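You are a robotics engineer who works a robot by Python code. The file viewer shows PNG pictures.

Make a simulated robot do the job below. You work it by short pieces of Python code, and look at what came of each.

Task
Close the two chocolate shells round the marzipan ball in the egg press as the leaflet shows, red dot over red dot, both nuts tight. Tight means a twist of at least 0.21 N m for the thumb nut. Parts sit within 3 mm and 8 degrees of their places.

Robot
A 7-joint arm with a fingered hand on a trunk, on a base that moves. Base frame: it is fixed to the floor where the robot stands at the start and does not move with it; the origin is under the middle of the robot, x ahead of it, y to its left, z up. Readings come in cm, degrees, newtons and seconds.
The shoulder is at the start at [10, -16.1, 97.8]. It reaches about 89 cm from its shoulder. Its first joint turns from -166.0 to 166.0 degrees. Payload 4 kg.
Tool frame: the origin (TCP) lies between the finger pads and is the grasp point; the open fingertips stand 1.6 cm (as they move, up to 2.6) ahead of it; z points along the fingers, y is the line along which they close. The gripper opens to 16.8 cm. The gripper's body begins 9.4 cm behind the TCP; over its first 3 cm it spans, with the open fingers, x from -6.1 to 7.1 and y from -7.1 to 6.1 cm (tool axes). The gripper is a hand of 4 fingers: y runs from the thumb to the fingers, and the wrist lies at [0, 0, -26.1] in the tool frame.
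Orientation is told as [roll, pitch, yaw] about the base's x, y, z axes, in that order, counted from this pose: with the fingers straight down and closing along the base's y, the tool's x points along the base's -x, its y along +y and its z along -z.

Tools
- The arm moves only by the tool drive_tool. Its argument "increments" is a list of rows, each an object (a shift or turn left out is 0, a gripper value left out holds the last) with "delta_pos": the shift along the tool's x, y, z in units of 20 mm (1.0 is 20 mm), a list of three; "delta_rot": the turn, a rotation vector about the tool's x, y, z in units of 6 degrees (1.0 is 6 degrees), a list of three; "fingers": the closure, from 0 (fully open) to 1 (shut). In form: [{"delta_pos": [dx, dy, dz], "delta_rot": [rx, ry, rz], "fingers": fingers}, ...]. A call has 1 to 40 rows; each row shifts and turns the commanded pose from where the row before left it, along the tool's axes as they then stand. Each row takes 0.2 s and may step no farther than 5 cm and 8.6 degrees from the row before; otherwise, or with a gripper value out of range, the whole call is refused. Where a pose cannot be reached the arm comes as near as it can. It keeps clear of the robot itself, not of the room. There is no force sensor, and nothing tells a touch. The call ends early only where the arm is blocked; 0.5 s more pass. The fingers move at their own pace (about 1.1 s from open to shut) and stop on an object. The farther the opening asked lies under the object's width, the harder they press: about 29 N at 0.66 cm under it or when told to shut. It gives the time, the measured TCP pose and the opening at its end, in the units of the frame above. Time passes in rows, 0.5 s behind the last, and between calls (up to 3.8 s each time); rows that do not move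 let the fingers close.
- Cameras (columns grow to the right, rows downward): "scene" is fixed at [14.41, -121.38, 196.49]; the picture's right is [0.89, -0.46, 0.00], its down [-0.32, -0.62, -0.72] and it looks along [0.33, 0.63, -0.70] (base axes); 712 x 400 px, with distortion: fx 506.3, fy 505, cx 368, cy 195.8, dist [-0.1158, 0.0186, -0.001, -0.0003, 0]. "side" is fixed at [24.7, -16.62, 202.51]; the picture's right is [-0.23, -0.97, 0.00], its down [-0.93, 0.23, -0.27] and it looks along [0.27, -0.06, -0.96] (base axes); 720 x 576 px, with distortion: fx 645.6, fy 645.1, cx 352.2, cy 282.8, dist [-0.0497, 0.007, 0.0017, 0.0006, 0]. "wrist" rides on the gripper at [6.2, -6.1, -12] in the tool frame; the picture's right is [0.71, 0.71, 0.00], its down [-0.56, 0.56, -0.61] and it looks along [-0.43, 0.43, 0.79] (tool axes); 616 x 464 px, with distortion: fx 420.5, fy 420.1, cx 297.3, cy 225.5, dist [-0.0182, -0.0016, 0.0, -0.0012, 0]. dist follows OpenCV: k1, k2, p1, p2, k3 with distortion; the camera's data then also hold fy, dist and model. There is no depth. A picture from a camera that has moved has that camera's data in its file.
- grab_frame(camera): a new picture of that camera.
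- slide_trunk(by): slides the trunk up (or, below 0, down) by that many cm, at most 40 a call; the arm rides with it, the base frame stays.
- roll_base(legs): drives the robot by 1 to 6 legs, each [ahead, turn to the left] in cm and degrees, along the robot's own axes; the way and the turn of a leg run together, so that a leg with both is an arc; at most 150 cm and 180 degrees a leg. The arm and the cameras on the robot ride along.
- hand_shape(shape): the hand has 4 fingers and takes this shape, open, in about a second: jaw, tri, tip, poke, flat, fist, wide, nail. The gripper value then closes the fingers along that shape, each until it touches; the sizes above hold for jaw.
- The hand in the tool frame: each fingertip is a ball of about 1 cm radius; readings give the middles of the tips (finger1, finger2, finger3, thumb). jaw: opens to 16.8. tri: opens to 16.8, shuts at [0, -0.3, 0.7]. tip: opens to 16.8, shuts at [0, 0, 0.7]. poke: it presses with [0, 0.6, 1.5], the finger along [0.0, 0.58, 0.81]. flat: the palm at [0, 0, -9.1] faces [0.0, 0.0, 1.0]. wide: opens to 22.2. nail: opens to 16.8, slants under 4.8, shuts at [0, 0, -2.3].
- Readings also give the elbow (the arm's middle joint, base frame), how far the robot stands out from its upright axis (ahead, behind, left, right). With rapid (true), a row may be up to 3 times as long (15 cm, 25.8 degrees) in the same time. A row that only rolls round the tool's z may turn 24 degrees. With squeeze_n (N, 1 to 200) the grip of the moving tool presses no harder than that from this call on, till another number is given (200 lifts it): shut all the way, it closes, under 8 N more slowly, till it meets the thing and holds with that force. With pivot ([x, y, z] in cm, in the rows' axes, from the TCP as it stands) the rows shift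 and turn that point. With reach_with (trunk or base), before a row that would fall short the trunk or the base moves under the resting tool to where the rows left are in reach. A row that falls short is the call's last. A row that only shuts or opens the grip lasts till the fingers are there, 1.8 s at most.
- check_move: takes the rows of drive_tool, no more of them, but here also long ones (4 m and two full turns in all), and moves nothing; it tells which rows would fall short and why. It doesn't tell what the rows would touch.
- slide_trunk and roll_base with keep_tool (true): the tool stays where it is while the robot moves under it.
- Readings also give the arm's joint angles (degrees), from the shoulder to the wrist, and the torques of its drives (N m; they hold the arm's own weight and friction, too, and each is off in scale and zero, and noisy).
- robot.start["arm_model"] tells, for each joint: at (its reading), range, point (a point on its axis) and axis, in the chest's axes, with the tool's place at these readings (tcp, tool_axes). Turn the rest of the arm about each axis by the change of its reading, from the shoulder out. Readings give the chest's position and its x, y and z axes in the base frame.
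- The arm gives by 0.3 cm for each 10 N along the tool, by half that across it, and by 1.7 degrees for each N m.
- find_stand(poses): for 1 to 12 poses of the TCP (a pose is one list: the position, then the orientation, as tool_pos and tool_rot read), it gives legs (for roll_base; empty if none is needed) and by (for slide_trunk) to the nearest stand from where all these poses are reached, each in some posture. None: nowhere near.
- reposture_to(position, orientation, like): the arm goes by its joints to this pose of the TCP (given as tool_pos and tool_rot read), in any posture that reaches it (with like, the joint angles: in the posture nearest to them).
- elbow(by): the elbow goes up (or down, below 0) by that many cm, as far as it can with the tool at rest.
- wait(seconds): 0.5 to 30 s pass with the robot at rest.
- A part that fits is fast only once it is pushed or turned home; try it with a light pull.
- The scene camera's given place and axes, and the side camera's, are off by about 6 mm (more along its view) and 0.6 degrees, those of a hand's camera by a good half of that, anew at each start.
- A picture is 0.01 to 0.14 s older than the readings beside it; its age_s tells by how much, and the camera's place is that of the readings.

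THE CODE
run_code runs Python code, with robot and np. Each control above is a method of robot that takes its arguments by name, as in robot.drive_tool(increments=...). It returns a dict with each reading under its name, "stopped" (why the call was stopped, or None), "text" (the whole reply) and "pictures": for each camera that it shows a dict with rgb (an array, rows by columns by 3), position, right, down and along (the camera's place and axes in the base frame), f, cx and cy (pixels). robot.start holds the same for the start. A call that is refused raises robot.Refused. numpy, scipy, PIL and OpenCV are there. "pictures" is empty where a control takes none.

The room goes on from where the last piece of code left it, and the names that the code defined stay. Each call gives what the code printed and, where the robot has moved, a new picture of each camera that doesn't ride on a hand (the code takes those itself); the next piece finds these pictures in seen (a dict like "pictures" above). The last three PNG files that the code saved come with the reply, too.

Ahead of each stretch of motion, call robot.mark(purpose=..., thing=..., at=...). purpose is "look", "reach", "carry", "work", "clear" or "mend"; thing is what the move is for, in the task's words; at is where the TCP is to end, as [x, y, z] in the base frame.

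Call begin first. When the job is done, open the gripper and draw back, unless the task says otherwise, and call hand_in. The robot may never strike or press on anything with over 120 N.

Request:
begin()

```text
The code runs in /workdir/runs/start0.
time: 0.0
tool_pos: [32.51, -36.43, 109.79]
tool_rot: [0.0, -0.1, 0.0]
finger_gap: 16.77
shape: jaw
fingertips: [[9.34, 0.02, 0.68], [-0.08, 9.27, 0.7], [-9.36, -0.02, 0.73], [0.0, -9.32, 0.68]]
joint angles: [76.1, -28.2, -3.2, 93.2, -23.8, 90.0, -114.0]
joint torques: [-0.86, -0.35, -7.63, -6.2, -0.1, -0.06, 0.01]
elbow: [11.34, -17.47, 132.47]
trunk travel left (down, up): [-54.2, 4.8]
robot x, y, heading: [-0.02, 0.17, -0.1]
stands out: [42.9, 25.5, 26.7, 46.9]
chest position: [-0.01, 0.04, 105.72]
chest axes: [[1.0, 0.0, 0.0], [0.0, 1.0, 0.0001], [0.0, -0.0001, 1.0]]
at 0 s; pictures: scene, side
```

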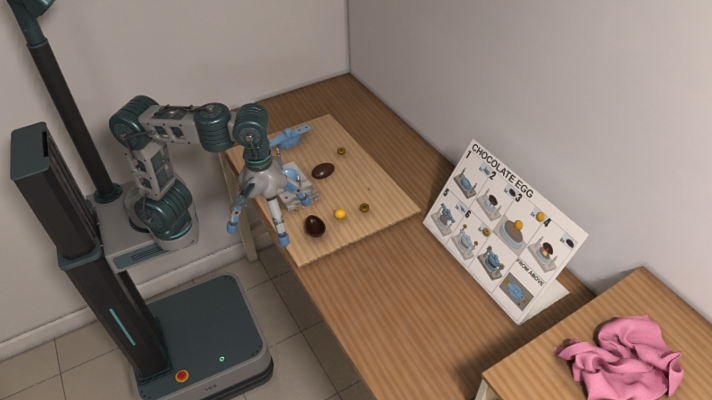

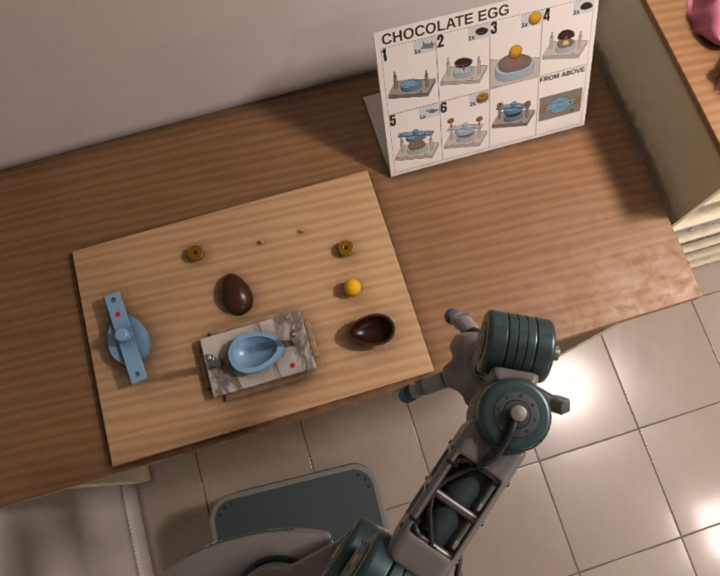

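```python
import cv2
from PIL import Image
print(robot.start.keys())
print({k:v for k,v in robot.start.items() if k not in('pictures','text')})
P=robot.start['pictures']
for k,v in P.items(): print(k,{a:b for a,b in v.items() if a!='rgb'})
def crop(img,x0,y0,x1,y1,s,name):
    im=Image.fromarray(img[y0:y1,x0:x1]).resize(((x1-x0)*s,(y1-y0)*s),Image.BICUBIC); im.save(name)
crop(P['side']['rgb'],365,0,610,185,6,'a.png')
crop(P['scene']['rgb'],415,130,600,330,6,'b.png')
crop(P['side']['rgb'],80,200,420,420,4,'c.png')
```

```text
dict_keys(['stopped', 'text', 'time', 'tool_pos', 'tool_rot', 'finger_gap', 'shape', 'fingertips', 'joint angles', 'joint torques', 'elbow', 'trunk travel left (down, up)', 'robot x, y, heading', 'stands out', 'chest position', 'chest axes', 'pictures', 'arm_model'])
{'stopped': None, 'time': 0.0, 'tool_pos': [32.51, -36.43, 109.79], 'tool_rot': [0.0, -0.1, 0.0], 'finger_gap': 16.77, 'shape': 'jaw', 'fingertips': [[9.34, 0.02, 0.68], [-0.08, 9.27, 0.7], [-9.36, -0.02, 0.73], [0.0, -9.32, 0.68]], 'joint angles': [76.1, -28.2, -3.2, 93.2, -23.8, 90.0, -114.0], 'joint torques': [-0.86, -0.35, -7.63, -6.2, -0.1, -0.06, 0.01], 'elbow': [11.34, -17.47, 132.47], 'trunk travel left (down, up)': [-54.2, 4.8], 'robot x, y, heading': [-0.02, 0.17, -0.1], 'stands out': [42.9, 25.5, 26.7, 46.9], 'chest position': [-0.01, 0.04, 105.72], 'chest axes': [[1.0, 0.0, 0.0], [0.0, 1.0, 0.0001], [0.0, -0.0001, 1.0]], 'arm_model': {'at': [76.07, -28.23, -3.21, 93.21, -23.84, 90.0, -114.01], 'range': [[-164.0, 164.0], [-135.0, 135.0], [-84.0, 118.0], [2.0, 147.0], [-84.0, 84.0], [-115.0, 115.0], [-172.0, 172.0]], 'point': [[6.0, 0.01, -15.97], [10.0, -16.1, -7.97], [10.0, -16.1, 0.01], [11.42, -17.67, 26.39], [25.62, -33.35, 29.99], [32.46, -36.4, 29.99], [32.46, -36.4, 22.99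]], 'axis': [[0.0, -0.0001, -1.0], [0.0, -0.0001, -1.0], [0.7413, 0.6712, -0.0001], [0.7413, 0.6712, -0.0001], [0.0, -0.0001, -1.0], [0.4068, 0.9135, -0.0001], [0.0, -0.0001, -1.0]], 'slides': [False, False, False, False, False, False, False], 'tcp': [32.46, -36.4, 3.91], 'tool_axes': [[-1.0, -0.0001, 0.0], [-0.0001, 1.0, -0.0001], [0.0, -0.0001, -1.0]]}}
scene {'position': array([  14.41, -121.38,  196.49]), 'right': array([ 0.8857, -0.4643,  0.    ]), 'down': array([-0.3239, -0.6179, -0.7165]), 'along': array([ 0.3327,  0.6345, -0.6976]), 'f': 506.3, 'cx': 368.0, 'cy': 195.8, 'fy': 505.0, 'dist': array([-0.1158,  0.0186, -0.001 , -0.0003,  0.    ]), 'model': 'radial', 'age_s': 0.069}
wrist {'position': array([ 26.32, -42.58, 121.57]), 'right': array([-0.7086,  0.7056,  0.0019]), 'down': array([0.5574, 0.558 , 0.6148]), 'along': array([ 0.4328,  0.4366, -0.7887]), 'f': 420.5, 'cx': 297.3, 'cy': 225.5, 'fy': 420.1, 'dist': array([-0.0182, -0.0016,  0.    , -0.0012,  0.    ]), 'model': 'radial', 'age_s': 0.025}
side {'position': array([ 24.7 , -16.62, 202.51]), 'right': array([-0.2342, -0.9722,  0.    ]), 'down': array([-0.9348,  0.2252, -0.2747]), 'along': array([ 0.2671, -0.0643, -0.9615]), 'f': 645.6, 'cx': 352.2, 'cy': 282.8, 'fy': 645.1, 'dist': array([-0.0497,  0.007 ,  0.0017,  0.0006,  0.    ]), 'model': 'radial', 'age_s': 0.101}
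at 0 s; pictures: a.png, b.png, c.png
```

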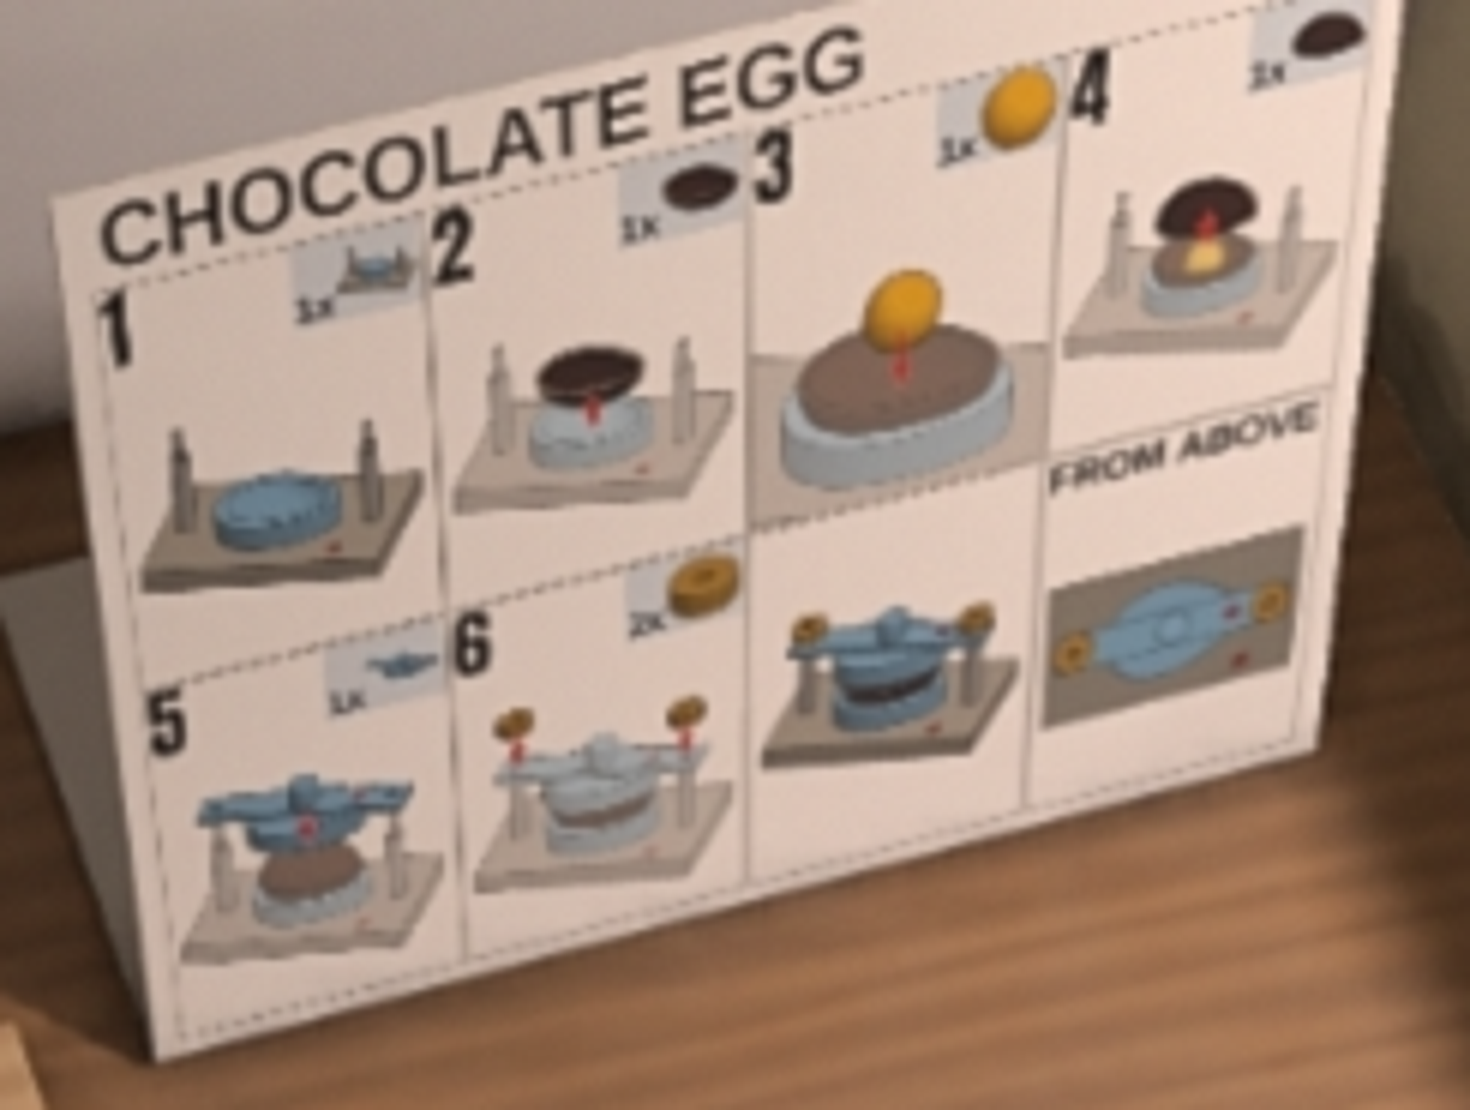

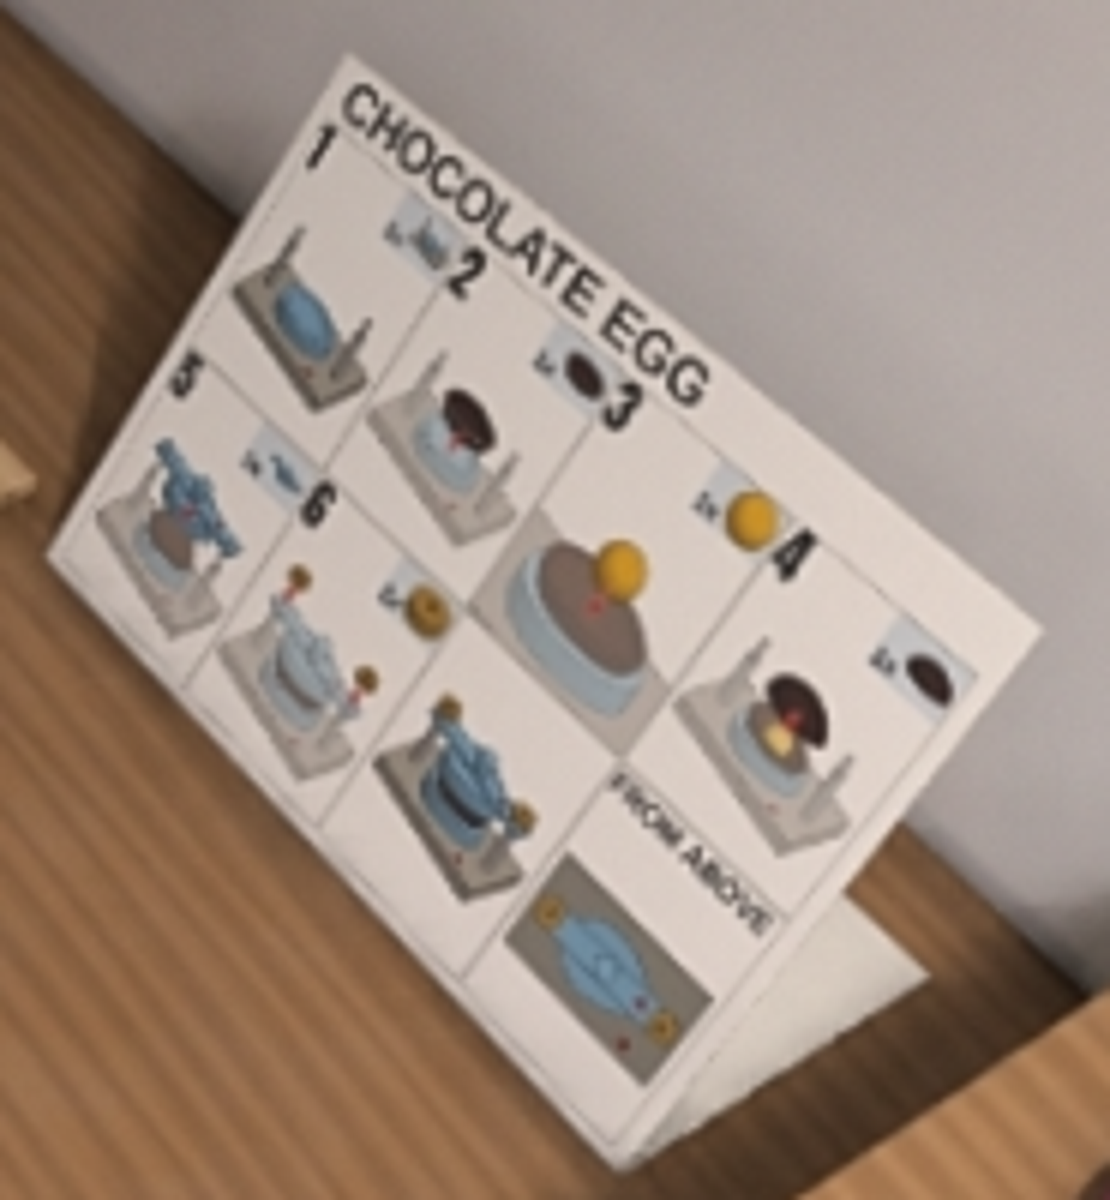

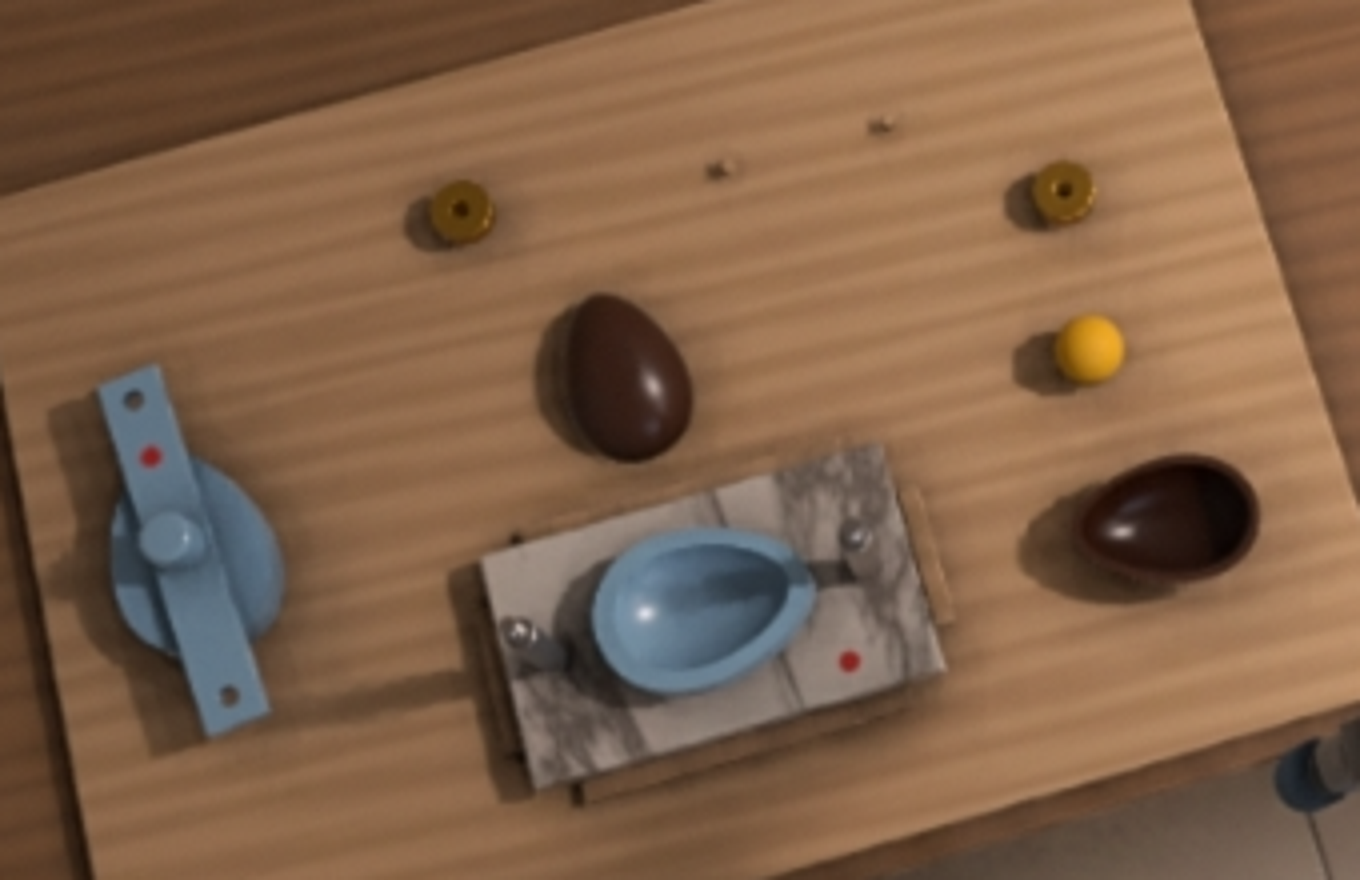

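```python
def grab(cam,n=1):
    ims=[];
    for i in range(n):
        r=robot.grab_frame(camera=cam); p=r['pictures'][cam]; ims.append(p['rgb'].astype(float))
    p=dict(p); p['rgb']=np.clip(np.mean(ims,0),0,255).round().astype(np.uint8); return p
S0=grab('scene',6); D0=grab('side',6); W0=grab('wrist',2)
crop(S0['rgb'],220,100,430,270,7,'a.png')
crop(D0['rgb'],190,295,330,405,10,'b.png')
Image.fromarray(W0['rgb']).resize((1232,928),Image.BICUBIC).save('c.png')
r=robot.grab_frame(camera='side'); print(r['text'])
```

```text
taken
at 0 s; pictures: a.png, b.png, c.png
```

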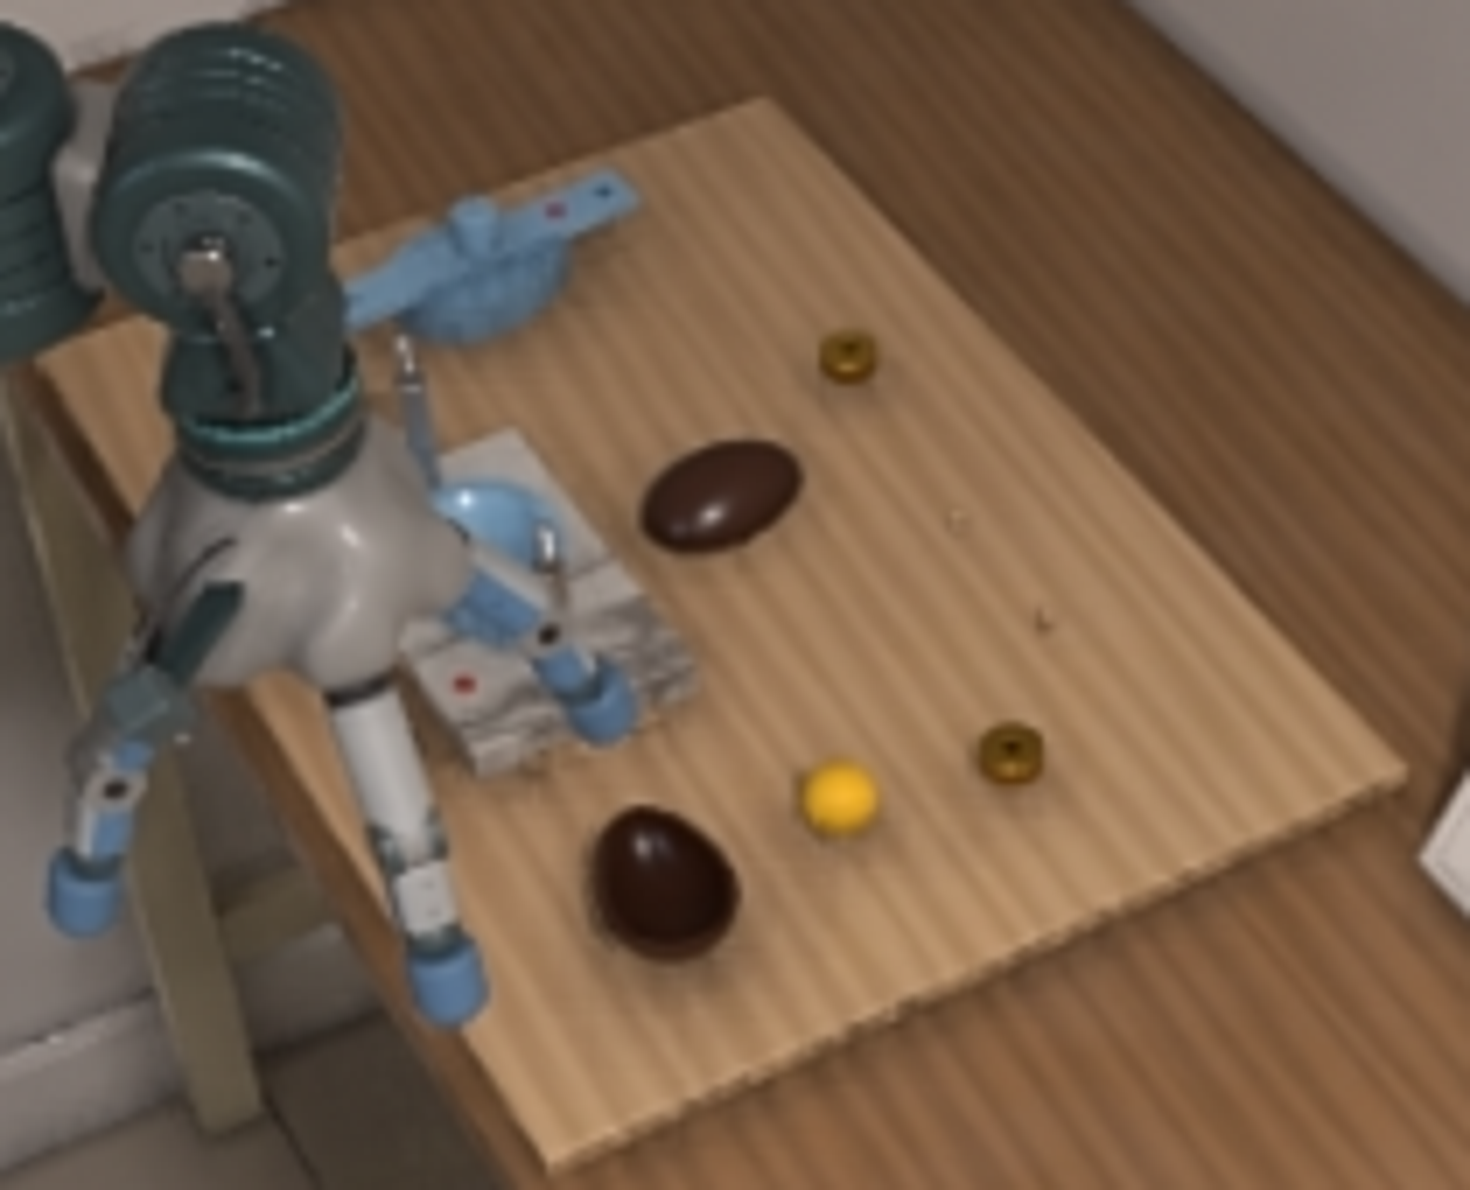

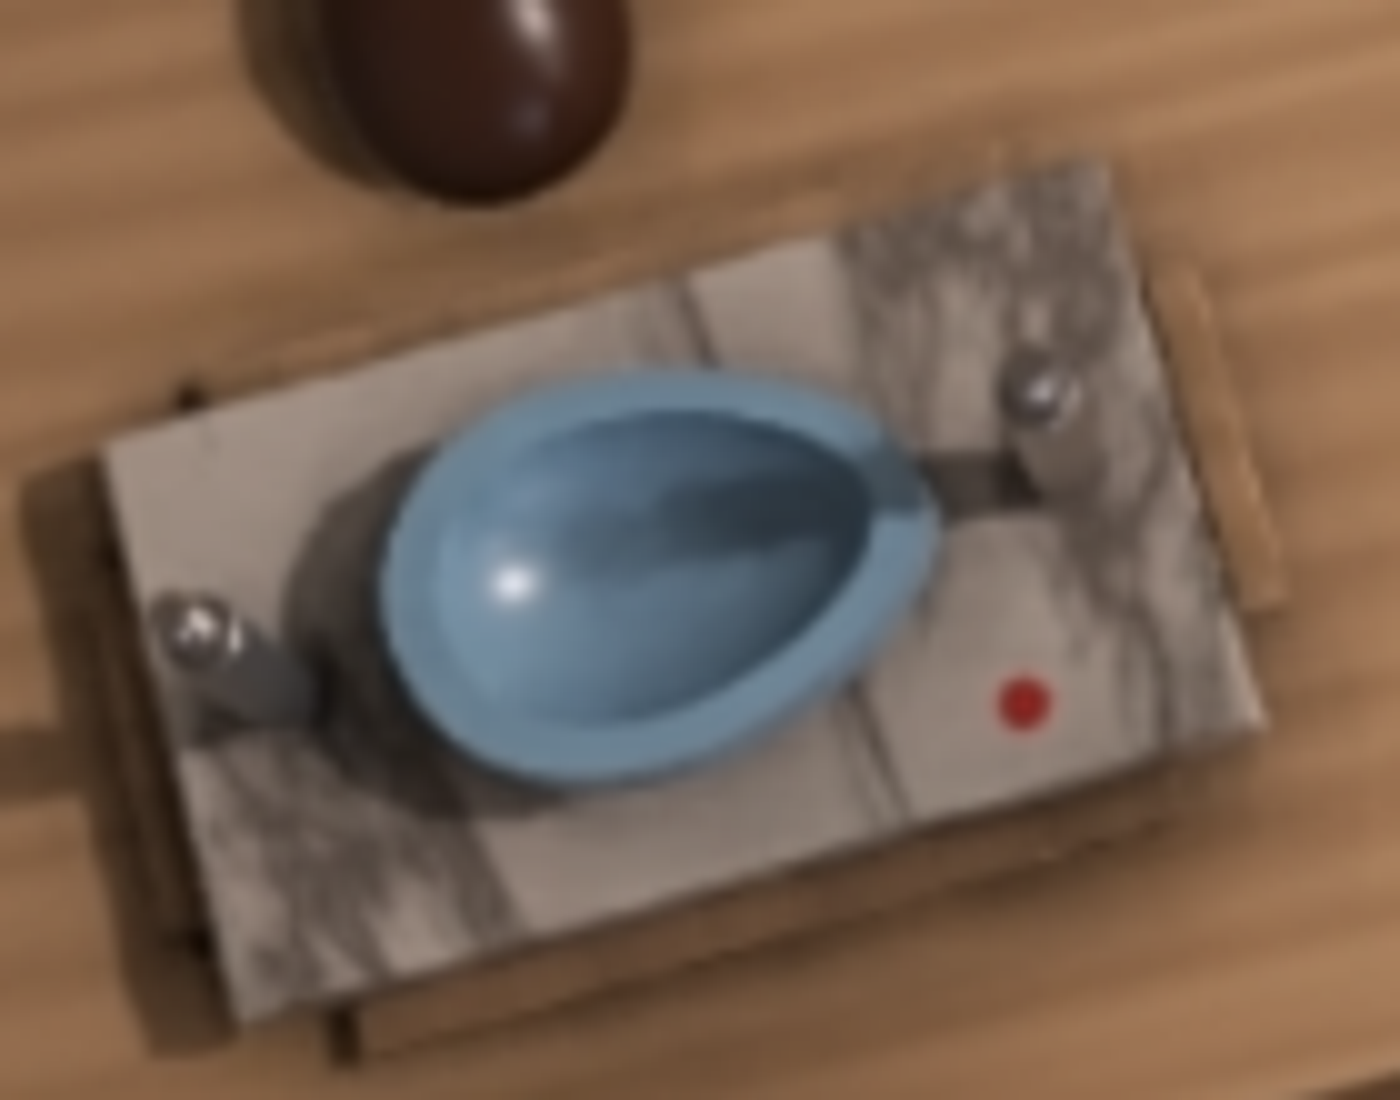

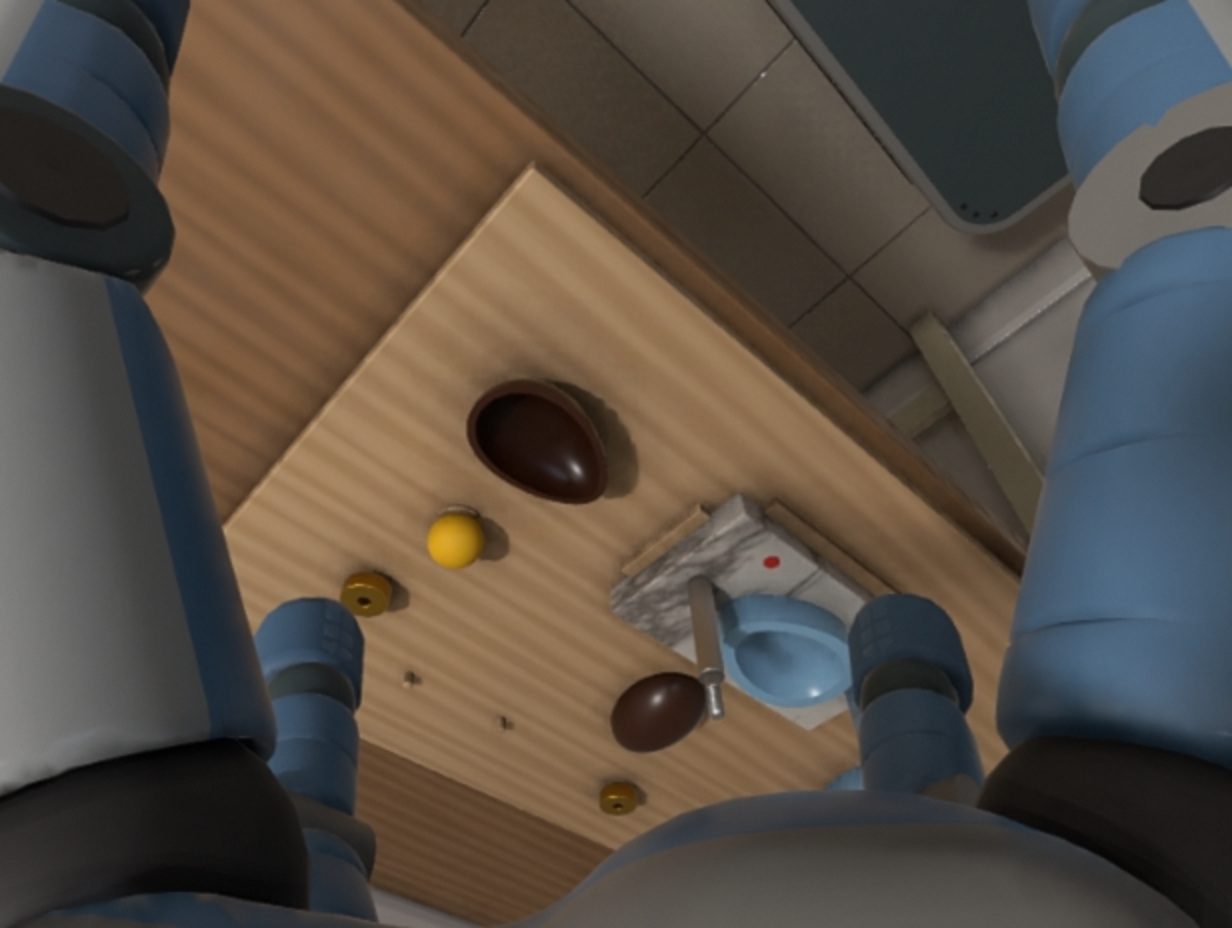

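```python
from scipy.spatial.transform import Rotation as Rot
from scipy.optimize import least_squares
def camR(c): return np.array([c['right'],c['down'],c['along']],float)
def orth(R):
    u,s,vt=np.linalg.svd(R); return u@vt
def K(c): return np.array([[c['f'],0,c['cx']],[0,c['fy'],c['cy']],[0,0,1]],float)
def proj(c,X):
    X=np.atleast_2d(np.array(X,float)); Y=(X-c['position'])@orth(camR(c)).T
    x=Y[:,0]/Y[:,2]; y=Y[:,1]/Y[:,2]; k1,k2,p1,p2,k3=c['dist']; r2=x*x+y*y
    f=1+k1*r2+k2*r2**2+k3*r2**3
    xd=x*f+2*p1*x*y+p2*(r2+2*x*x); yd=y*f+p1*(r2+2*y*y)+2*p2*x*y
    return np.stack([c['f']*xd+c['cx'],c['fy']*yd+c['cy']],1)
def ray(c,uv):
    n=cv2.undistortPoints(np.array(uv,float).reshape(-1,1,2),K(c),np.array(c['dist'],float)).reshape(-1,2)
    d=np.c_[n,np.ones(len(n))]@orth(camR(c)); return d/np.linalg.norm(d,axis=1,keepdims=True)
def onz(c,uv,z):
    d=ray(c,uv); t=(z-c['position'][2])/d[:,2]; return c['position']+d*t[:,None]
def tri(obs):
    A=np.zeros((3,3)); b=np.zeros(3)
    for c,uv in obs:
        d=ray(c,uv)[0]; M=np.eye(3)-np.outer(d,d); A+=M; b+=M@c['position']
    X=np.linalg.solve(A,b)
    return X,[np.round(proj(c,X)[0]-uv,1) for c,uv in obs]
def cp(u,v,x0,y0,s): return np.array([u/s+x0-0.5,v/s+y0-0.5])
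W0=grab('wrist',6)
crop(W0['rgb'],160,170,460,420,5,'a.png')
crop(D0['rgb'],60,160,260,480,4,'b.png')
crop(D0['rgb'],250,160,450,400,5,'c.png')
np.set_printoptions(precision=2,suppress=True,linewidth=150)
print(tri([(D0,cp(1024,703,190,295,10)),(S0,cp(464,684,220,100,7)),(W0,cp(771,562,0,0,2))]))
print(tri([(D0,cp(1090,349,80,200,4)),(S0,cp(840,797,220,100,7)),(W0,cp(456,540,0,0,2))]))
print(tri([(D0,cp(1064,190,80,200,4)),(S0,cp(1011,747,220,100,7)),(W0,cp(365,601,0,0,2))]))
```

```text
(array([ 44.11, -10.13,  86.62]), [array([0.1, 2.1]), array([ 0.8, -0.3]), array([-0.9,  0.5])])
(array([ 55.95, -24.14,  86.45]), [array([0.2, 1.3]), array([0.7, 0. ]), array([0.1, 1. ])])
(array([ 63.89, -24.8 ,  86.44]), [array([0.3, 1.1]), array([ 0.7, -0.1]), array([0.4, 0.6])])
at 0 s; pictures: a.png, b.png, c.png
```

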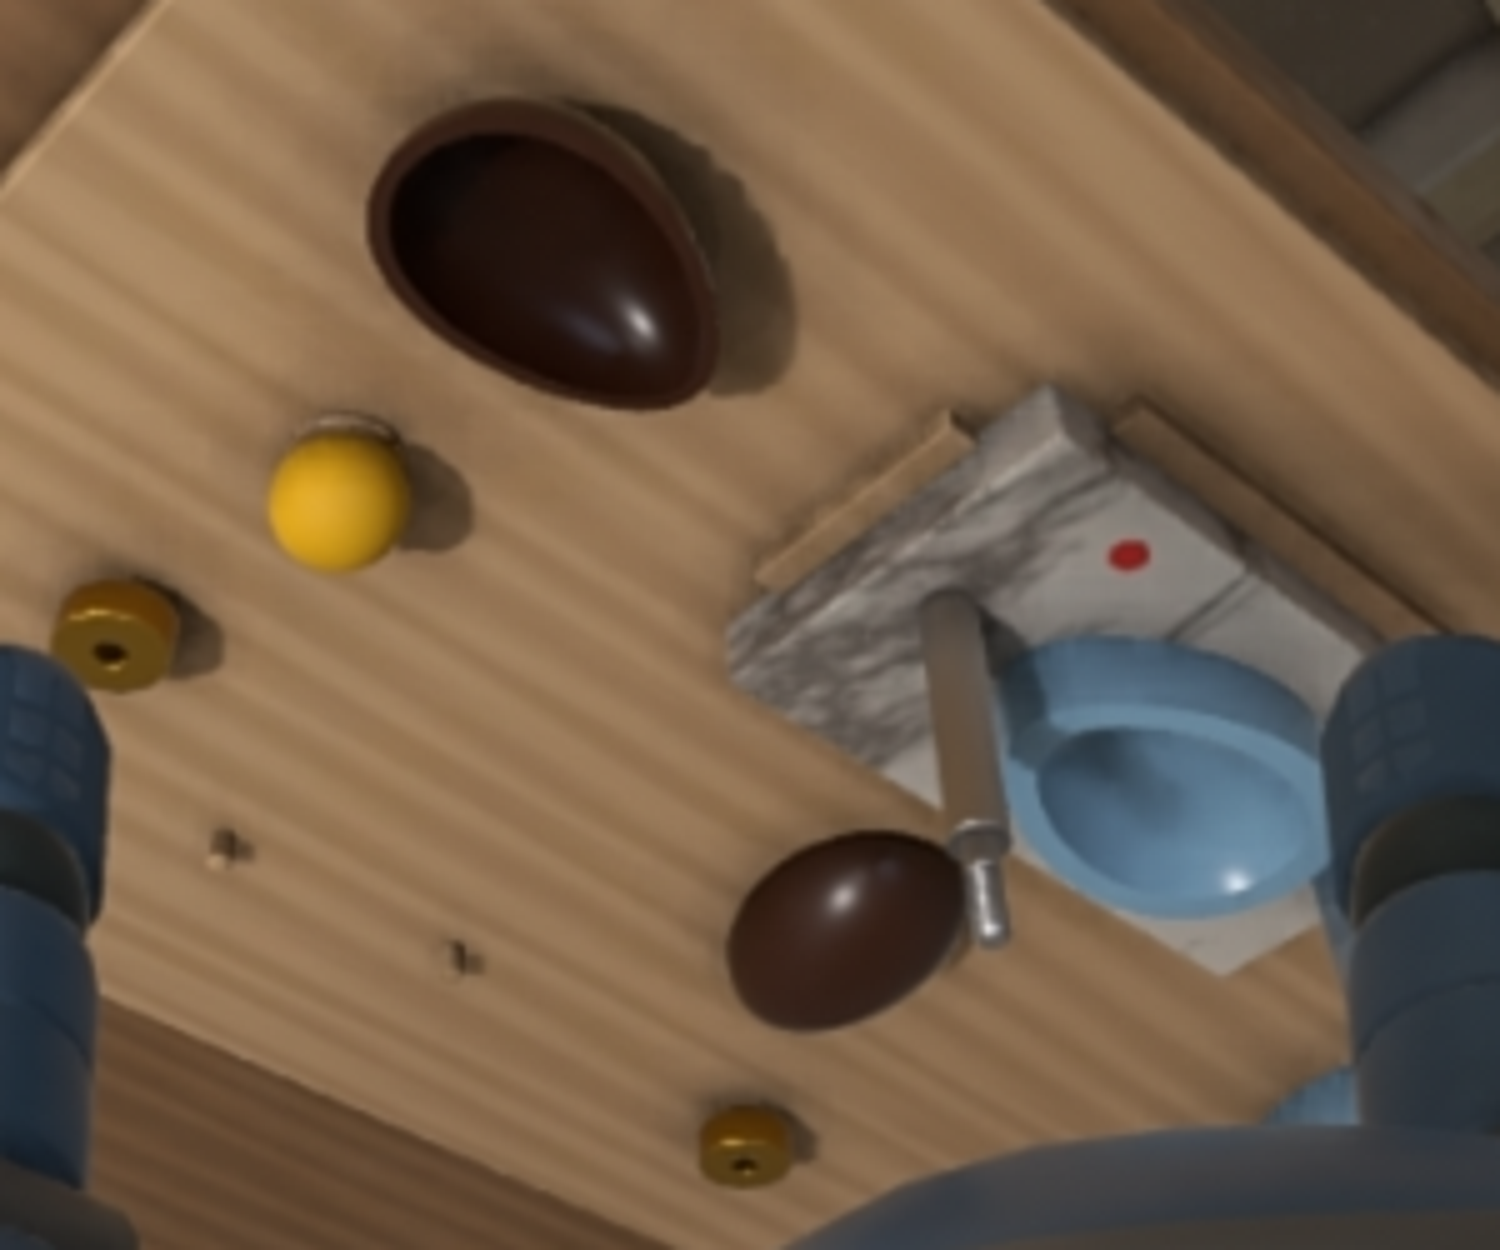

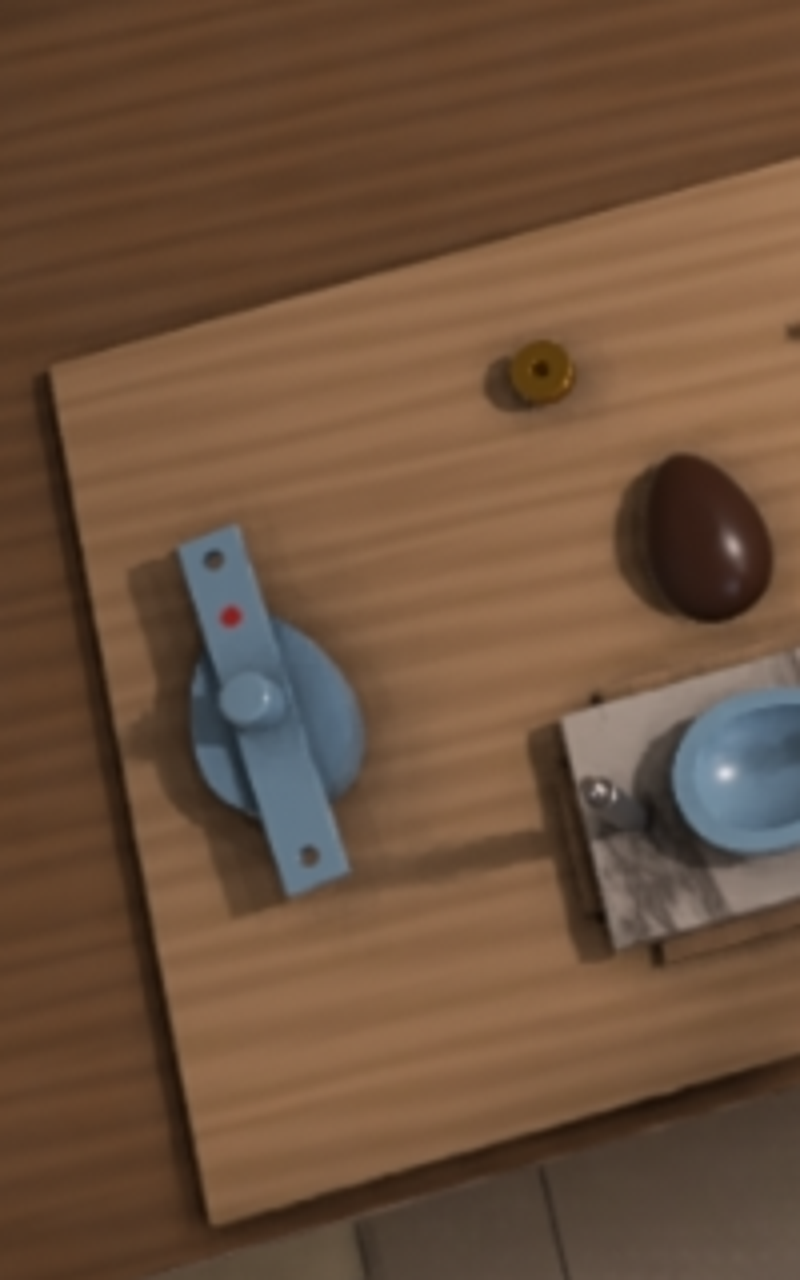

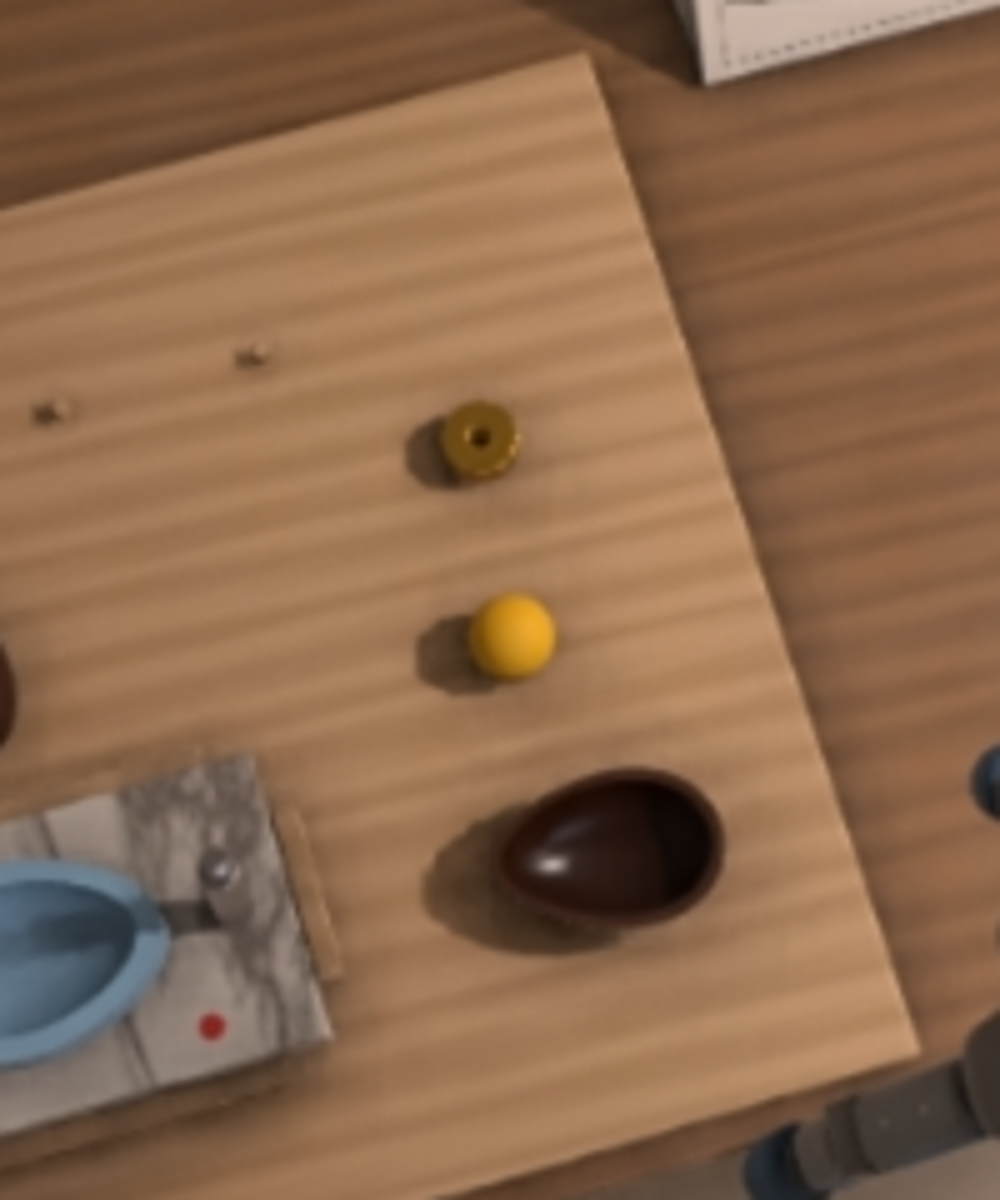

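```python
def Rtool(rpy):
    return Rot.from_euler('xyz',rpy,degrees=True).as_matrix()@np.diag([-1.,1,-1])
def rpy_of(R): return Rot.from_matrix(R@np.diag([-1.,1,-1])).as_euler('xyz',degrees=True)
FR={'D':D0,'S':S0,'W0':W0}
st=robot.start
FR['W0']['Rt']=Rtool(st['tool_rot']); FR['W0']['pt']=np.array(st['tool_pos'])
d1=lambda u,v:cp(u,v,190,295,10); d2=lambda u,v:cp(u,v,60,160,4); d3=lambda u,v:cp(u,v,250,160,5)
s1=lambda u,v:cp(u,v,220,100,7); w1=lambda u,v:cp(u,v,160,170,5); w2=lambda u,v:cp(u,v,0,0,2)
OBS={
'dot':{'D':d1(1024,703),'S':s1(464,684),'W0':w1(1129,555)},
'ball':{'D':d3(513,636),'S':s1(840,797),'W0':w1(339,502)},
'nutR':{'D':d3(480,438),'S':s1(1011,747),'W0':w1(110,654)},
'nutL':{'D':d2(541,370),'S':s1(849,348),'W0':w1(743,1165)},
'bNR':{'D':d3(919,1050),'S':s1(549,1165),'W0':w2(534,166)},
'bFR':{'D':d3(586,53),'S':s1(1408,767)},
'bFL':{'D':d2(50,369),'S':s1(765,97)},
'bNL':{'D':d2(212,1225),'S':s1(37,360)},
'postR':{'D':d1(1040,392),'S':s1(545,528),'W0':w1(991,932)},
'postL':{'D':d1(195,630),'S':s1(402,343)},
'bardot':{'D':d2(231,616),'S':s1(556,210)},
'barholeF':{'D':d2(213,558),'S':s1(604,190)},
'knob':{'D':d2(245,697),'S':s1(474,212)},
'mNR':{'D':d1(1265,722),'W0':w1(1107,470)},
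'mFR':{'D':d1(1105,160),'W0':w1(728,677),'S':s1(697,662)},
'mFL':{'D':d1(103,445),'W0':w1(1224,975),'S':s1(514,428)},
'peg1':{'D':d3(258,353),'W0':w1(219,858)},
'peg2':{'D':d3(57,408),'W0':w1(453,967)},
}
def adj(c,p,kind):
    c2=dict(c); R=orth(camR(c)); dR=Rot.from_rotvec(np.radians(p[3:6])).as_matrix()
    R2=dR@R
    c2['position']=c['position']+R.T@p[:3]
    c2['right'],c2['down'],c2['along']=R2
    return c2
CAL={'D':np.zeros(6),'S':np.zeros(6),'W':np.zeros(6)}
def C(name):
    c=FR[name] if isinstance(name,str) else name
    k=name[0] if isinstance(name,str) else c['kind']
    return adj(c,CAL[k],k)
def bundle(extra=None,verbose=True,sig=0.5):
    names=[n for n in OBS if len(OBS[n])>=2]
    X0=[tri([(C(f),uv) for f,uv in OBS[n].items()])[0] for n in names]
    wf=[f for f in FR if f[0]=='W']
    def unpack(p):
        cal={'D':p[0:6],'S':p[6:12],'W':p[12:18]}
        jit={f:p[18+6*i:24+6*i] for i,f in enumerate(wf)}
        X=dict(zip(names,p[18+6*len(wf):].reshape(-1,3)))
        return cal,jit,X
    def res(p):
        cal,jit,X=unpack(p); r=[]
        cams={f:adj(FR[f],cal[f[0]]+(jit[f] if f in jit else 0),f[0]) for f in FR}
        for n in names:
            for f,uv in OBS[n].items(): r+=list((proj(cams[f],X[n])[0]-uv)/(sig if f[0]!='W' else sig*1.5))
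        for k in 'DS': r+=list(cal[k]/[.35,.35,.6,.35,.35,.35])
        r+=list(cal['W']/[.2,.2,.3,.22,.22,.22])
        for f in wf: r+=list(jit[f]/[.03,.03,.03,.06,.06,.06])
        if extra: r+=list(extra(X,cams))
        return np.array(r)
    p0=np.r_[CAL['D'],CAL['S'],CAL['W'],np.zeros(6*len(wf)),np.ravel(X0)]
    s=least_squares(res,p0,loss='soft_l1',f_scale=2)
    cal,jit,X=unpack(s.x); CAL.update(cal)
    cov=np.linalg.inv(s.jac.T@s.jac); sd=np.sqrt(np.diag(cov))
    if verbose:
        print(CAL, sd[12:18])
        for i,n in enumerate(names):
            print(n,X[n],sd[18+6*len(wf)+3*i:][:3],{f:np.round(proj(adj(FR[f],cal[f[0]]+(jit[f] if f in jit else 0),0),X[n])[0]-uv,1).tolist() for f,uv in OBS[n].items()})
    return X
def ex(X,cams):
    z=[X[k][2] for k in('bNR','bFR','bFL','bNL')]; m=[X[k][2] for k in('dot','mNR','mFR','mFL')]
    return list((np.array(z)-np.mean(z))/.05)+list((np.array(m)-np.mean(m))/.05)+[(X['postR'][2]-X['postL'][2])/.05,(X['nutR'][2]-X['nutL'][2])/.05,(X['bardot'][2]-X['barholeF'][2])/.05]
X=bundle(ex)
```

```text
{'D': array([ 0.08, -0.06, -0.33,  0.27, -0.18,  0.17]), 'S': array([-0.12, -0.05,  0.13,  0.  ,  0.04, -0.53]), 'W': array([-0.02, -0.02,  0.09,  0.22, -0.07,  0.09])} [0.19 0.19 0.29 0.21 0.19 0.19]
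dot [ 43.65 -10.62  87.51] [0.29 0.35 0.44] {'D': [0.3, 0.1], 'S': [0.3, 0.0], 'W0': [0.3, 0.6]}
ball [ 55.35 -24.46  87.26] [0.33 0.31 0.45] {'D': [0.0, 0.1], 'S': [0.1, -0.1], 'W0': [0.0, -0.0]}
nutR [ 63.27 -25.07  87.14] [0.36 0.31 0.46] {'D': [0.0, -0.1], 'S': [0.1, -0.3], 'W0': [0.2, -0.4]}
nutL [68.93  2.89 87.14] [0.41 0.43 0.46] {'D': [0.1, -0.1], 'S': [-0.0, 0.1], 'W0': [0.1, 0.2]}
bNR [ 37.17 -35.38  85.25] [0.27 0.26 0.49] {'D': [0.1, 0.3], 'S': [0.1, -0.3], 'W0': [-0.2, 0.1]}
bFR [ 78.7  -33.    85.26] [0.44 0.33 0.49] {'D': [-0.1, 0.0], 'S': [0.1, 0.3]}
bFL [75.28 26.52 85.26] [0.49 0.58 0.49] {'D': [-0.1, 0.1], 'S': [0.2, 0.4]}
bNL [33.78 24.19 85.24] [0.34 0.53 0.49] {'D': [0.2, 0.1], 'S': [0.1, -0.6]}
postR [ 47.48 -12.48  96.54] [0.3  0.33 0.38] {'D': [0.2, -1.5], 'S': [-0.6, 0.2], 'W0': [0.8, -0.1]}
postL [46.58  2.11 96.54] [0.31 0.39 0.38] {'D': [-0.1, -0.2], 'S': [-0.3, 0.4]}
bardot [60.03 18.5  88.54] [0.4  0.52 0.53] {'D': [-0.0, -0.0], 'S': [-0.0, 0.0]}
barholeF [62.92 18.94 88.54] [0.42 0.52 0.53] {'D': [0.0, 0.1], 'S': [0.2, -0.1]}
knob [55.58 17.78 90.53] [0.38 0.51 0.55] {'D': [0.0, 0.1], 'S': [0.1, -0.1]}
mNR [ 42.41 -13.84  87.57] [0.31 0.44 0.44] {'D': [-4.8, 0.7], 'W0': [-4.0, -2.1]}
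mFR [ 53.12 -14.15  87.51] [0.32 0.34 0.44] {'D': [0.2, -0.1], 'W0': [0.0, 0.5], 'S': [-0.4, 0.0]}
mFL [52.08  4.72 87.51] [0.34 0.42 0.44] {'D': [0.2, 0.2], 'W0': [-0.2, 0.9], 'S': [-0.1, 0.0]}
peg1 [ 68.89 -17.65  86.31] [0.4  0.35 0.49] {'D': [0.1, -0.2], 'W0': [0.4, -0.0]}
peg2 [68.52 -9.65 86.1 ] [0.4  0.38 0.5 ] {'D': [-0.0, 0.0], 'W0': [-0.1, 0.0]}
at 0 s; pictures: none, as the robot has not moved
```

```python
del OBS['mNR']
def ex(X,cams):
    z=[X[k][2] for k in('bNR','bFR','bFL','bNL')]; m=[X[k][2] for k in('dot','mFR','mFL')]
    return list((np.array(z)-np.mean(z))/.05)+list((np.array(m)-np.mean(m))/.05)+[(X['postR'][2]-X['postL'][2])/.05,(X['nutR'][2]-X['nutL'][2])/.05,(X['bardot'][2]-X['barholeF'][2])/.05]
X=bundle(ex,verbose=False); print({k:v for k,v in X.items()})
from scipy.ndimage import map_coordinates, gaussian_filter
from scipy.spatial import ConvexHull
def egg_pts(p,dome,nu=48,nv=13):
    cx,cy,cz,yaw,a,b,k,h=p[:8]
    t=np.linspace(0,np.pi,nu); ph=np.linspace(0,np.pi,nv)
    x=a*np.cos(t); r=np.sin(t)*(1-k*np.cos(t))
    Pn=np.stack([np.repeat(x,nv),np.outer(b*r,np.cos(ph)).ravel(),dome*np.outer(h*r,np.sin(ph)).ravel()],1)
    tilt=p[8:10] if len(p)>8 else (0,0)
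    return Pn@Rot.from_euler('xyz',[tilt[0],tilt[1],yaw],degrees=True).as_matrix().T+[cx,cy,cz]
def hull_dist(uv,pts):
    H=ConvexHull(uv); return (pts@H.equations[:,:2].T+H.equations[:,2]).max(1)
def radial_edges(img,c0,rmin,rmax,n=60,feat=None,sign=1):
    g=feat(img.astype(float)); out=[]
    for a in np.linspace(0,2*np.pi,n,endpoint=False):
        r=np.arange(rmin,rmax,0.1); v=map_coordinates(g,[c0[1]+r*np.sin(a),c0[0]+r*np.cos(a)],order=3)
        d=sign*np.gradient(gaussian_filter(v,4)); i=np.argmax(d); out.append(c0+r[i]*np.array([np.cos(a),np.sin(a)]))
    return np.array(out)
fGR=lambda I:(I[...,1]+3)/(I[...,0]+3)
fG=lambda I:np.log(I[...,1]+25)
def show(c,box,s,name,dots=(),lines=()):
    x0,y0,x1,y1=box
    im=np.array(Image.fromarray(c['rgb'][y0:y1,x0:x1]).resize(((x1-x0)*s,(y1-y0)*s),Image.BICUBIC))
    f=lambda q:((np.array(q)-[x0,y0]+.5)*s)
    for L in lines: cv2.polylines(im,[np.round(f(L)).astype(np.int32)],False,(0,255,0),1,cv2.LINE_AA)
    for Dd in dots:
        for q in np.atleast_2d(Dd): cv2.circle(im,tuple(np.round(f(q)).astype(int)),2,(255,0,255),-1)
    if name: Image.fromarray(im).save(name)
    return im
def hull(uv):
    H=ConvexHull(uv); return uv[np.r_[H.vertices,H.vertices[0]]]
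def montage(ims,name):
    h=max(i.shape[0] for i in ims); Image.fromarray(np.hstack([np.pad(i,((0,h-i.shape[0]),(0,4),(0,0))) for i in ims])).save(name)
def fit_egg(p0,dome,spec,name,prior):
    E={f:radial_edges(FR[f]['rgb'],np.array(c0),r0,r1,feat=fG) for f,(c0,r0,r1) in spec.items()}
    cams={f:C(f) for f in spec}
    def res(p):
        Pn=egg_pts(p,dome)
        return np.r_[np.concatenate([hull_dist(proj(cams[f],Pn),E[f]) for f in E])/.4,prior(p)]
    s=least_squares(res,p0,loss='cauchy',diff_step=None,x_scale=[1,1,1,10,1,1,.1,1,10,10][:len(p0)])
    ims=[]
    for f,(c0,r0,r1) in spec.items():
        c0=np.array(c0).astype(int); R=int(r1)+4
        ims.append(show(FR[f],(c0[0]-R,c0[1]-R,c0[0]+R,c0[1]+R),int(500/(2*R)),None,[E[f]],[hull(proj(cams[f],egg_pts(s.x,dome)))]))
    montage(ims,name); return s.x
pl=fit_egg([47,-26.5,88.3,92,4,2.8,.15,2.8,0,0],-1,{'D':(d3(615,848),12,26),'S':(s1(665,882),7,14),'W0':(w1(545,255),22,44)},'a.png',lambda p:[p[8]/3,p[9]/3,(p[7]-p[5])/.3])
print('lower',pl)
pu=fit_egg([60,-3,85.4,3,4,2.8,.15,2.8],1,{'D':(d2(708,538),11,25),'S':(s1(722,495),5,14),'W0':(w1(848,930),14,28)},'b.png',lambda p:[(p[7]-p[5])/.3])
print('upper',pu)
```

```text
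{'dot': array([ 43.69, -10.56,  87.2 ]), 'ball': array([ 55.4 , -24.46,  87.06]), 'nutR': array([ 63.34, -25.07,  86.92]), 'nutL': array([68.98,  2.93, 86.92]), 'bNR': array([ 37.19, -35.39,  85.02]), 'bFR': array([ 78.8 , -32.99,  85.03]), 'bFL': array([75.32, 26.59, 85.03]), 'bNL': array([33.77, 24.22, 85.02]), 'postR': array([ 47.49, -12.48,  96.4 ]), 'postL': array([46.59,  2.11, 96.4 ]), 'bardot': array([60.06, 18.55, 88.3 ]), 'barholeF': array([62.95, 19.  , 88.3 ]), 'knob': array([55.6 , 17.82, 90.31]), 'mFR': array([ 53.19, -14.09,  87.2 ]), 'mFL': array([52.12,  4.79, 87.2 ]), 'peg1': array([ 68.96, -17.64,  86.08]), 'peg2': array([68.58, -9.62, 85.88])}
lower [ 46.48 -26.05  88.29  85.53   4.04   2.85   0.18   2.76   2.08  -1.76]
upper [59.8  -2.59 85.29 18.05  4.48  2.99  0.12  2.34]
at 0 s; pictures: a.png, b.png
```

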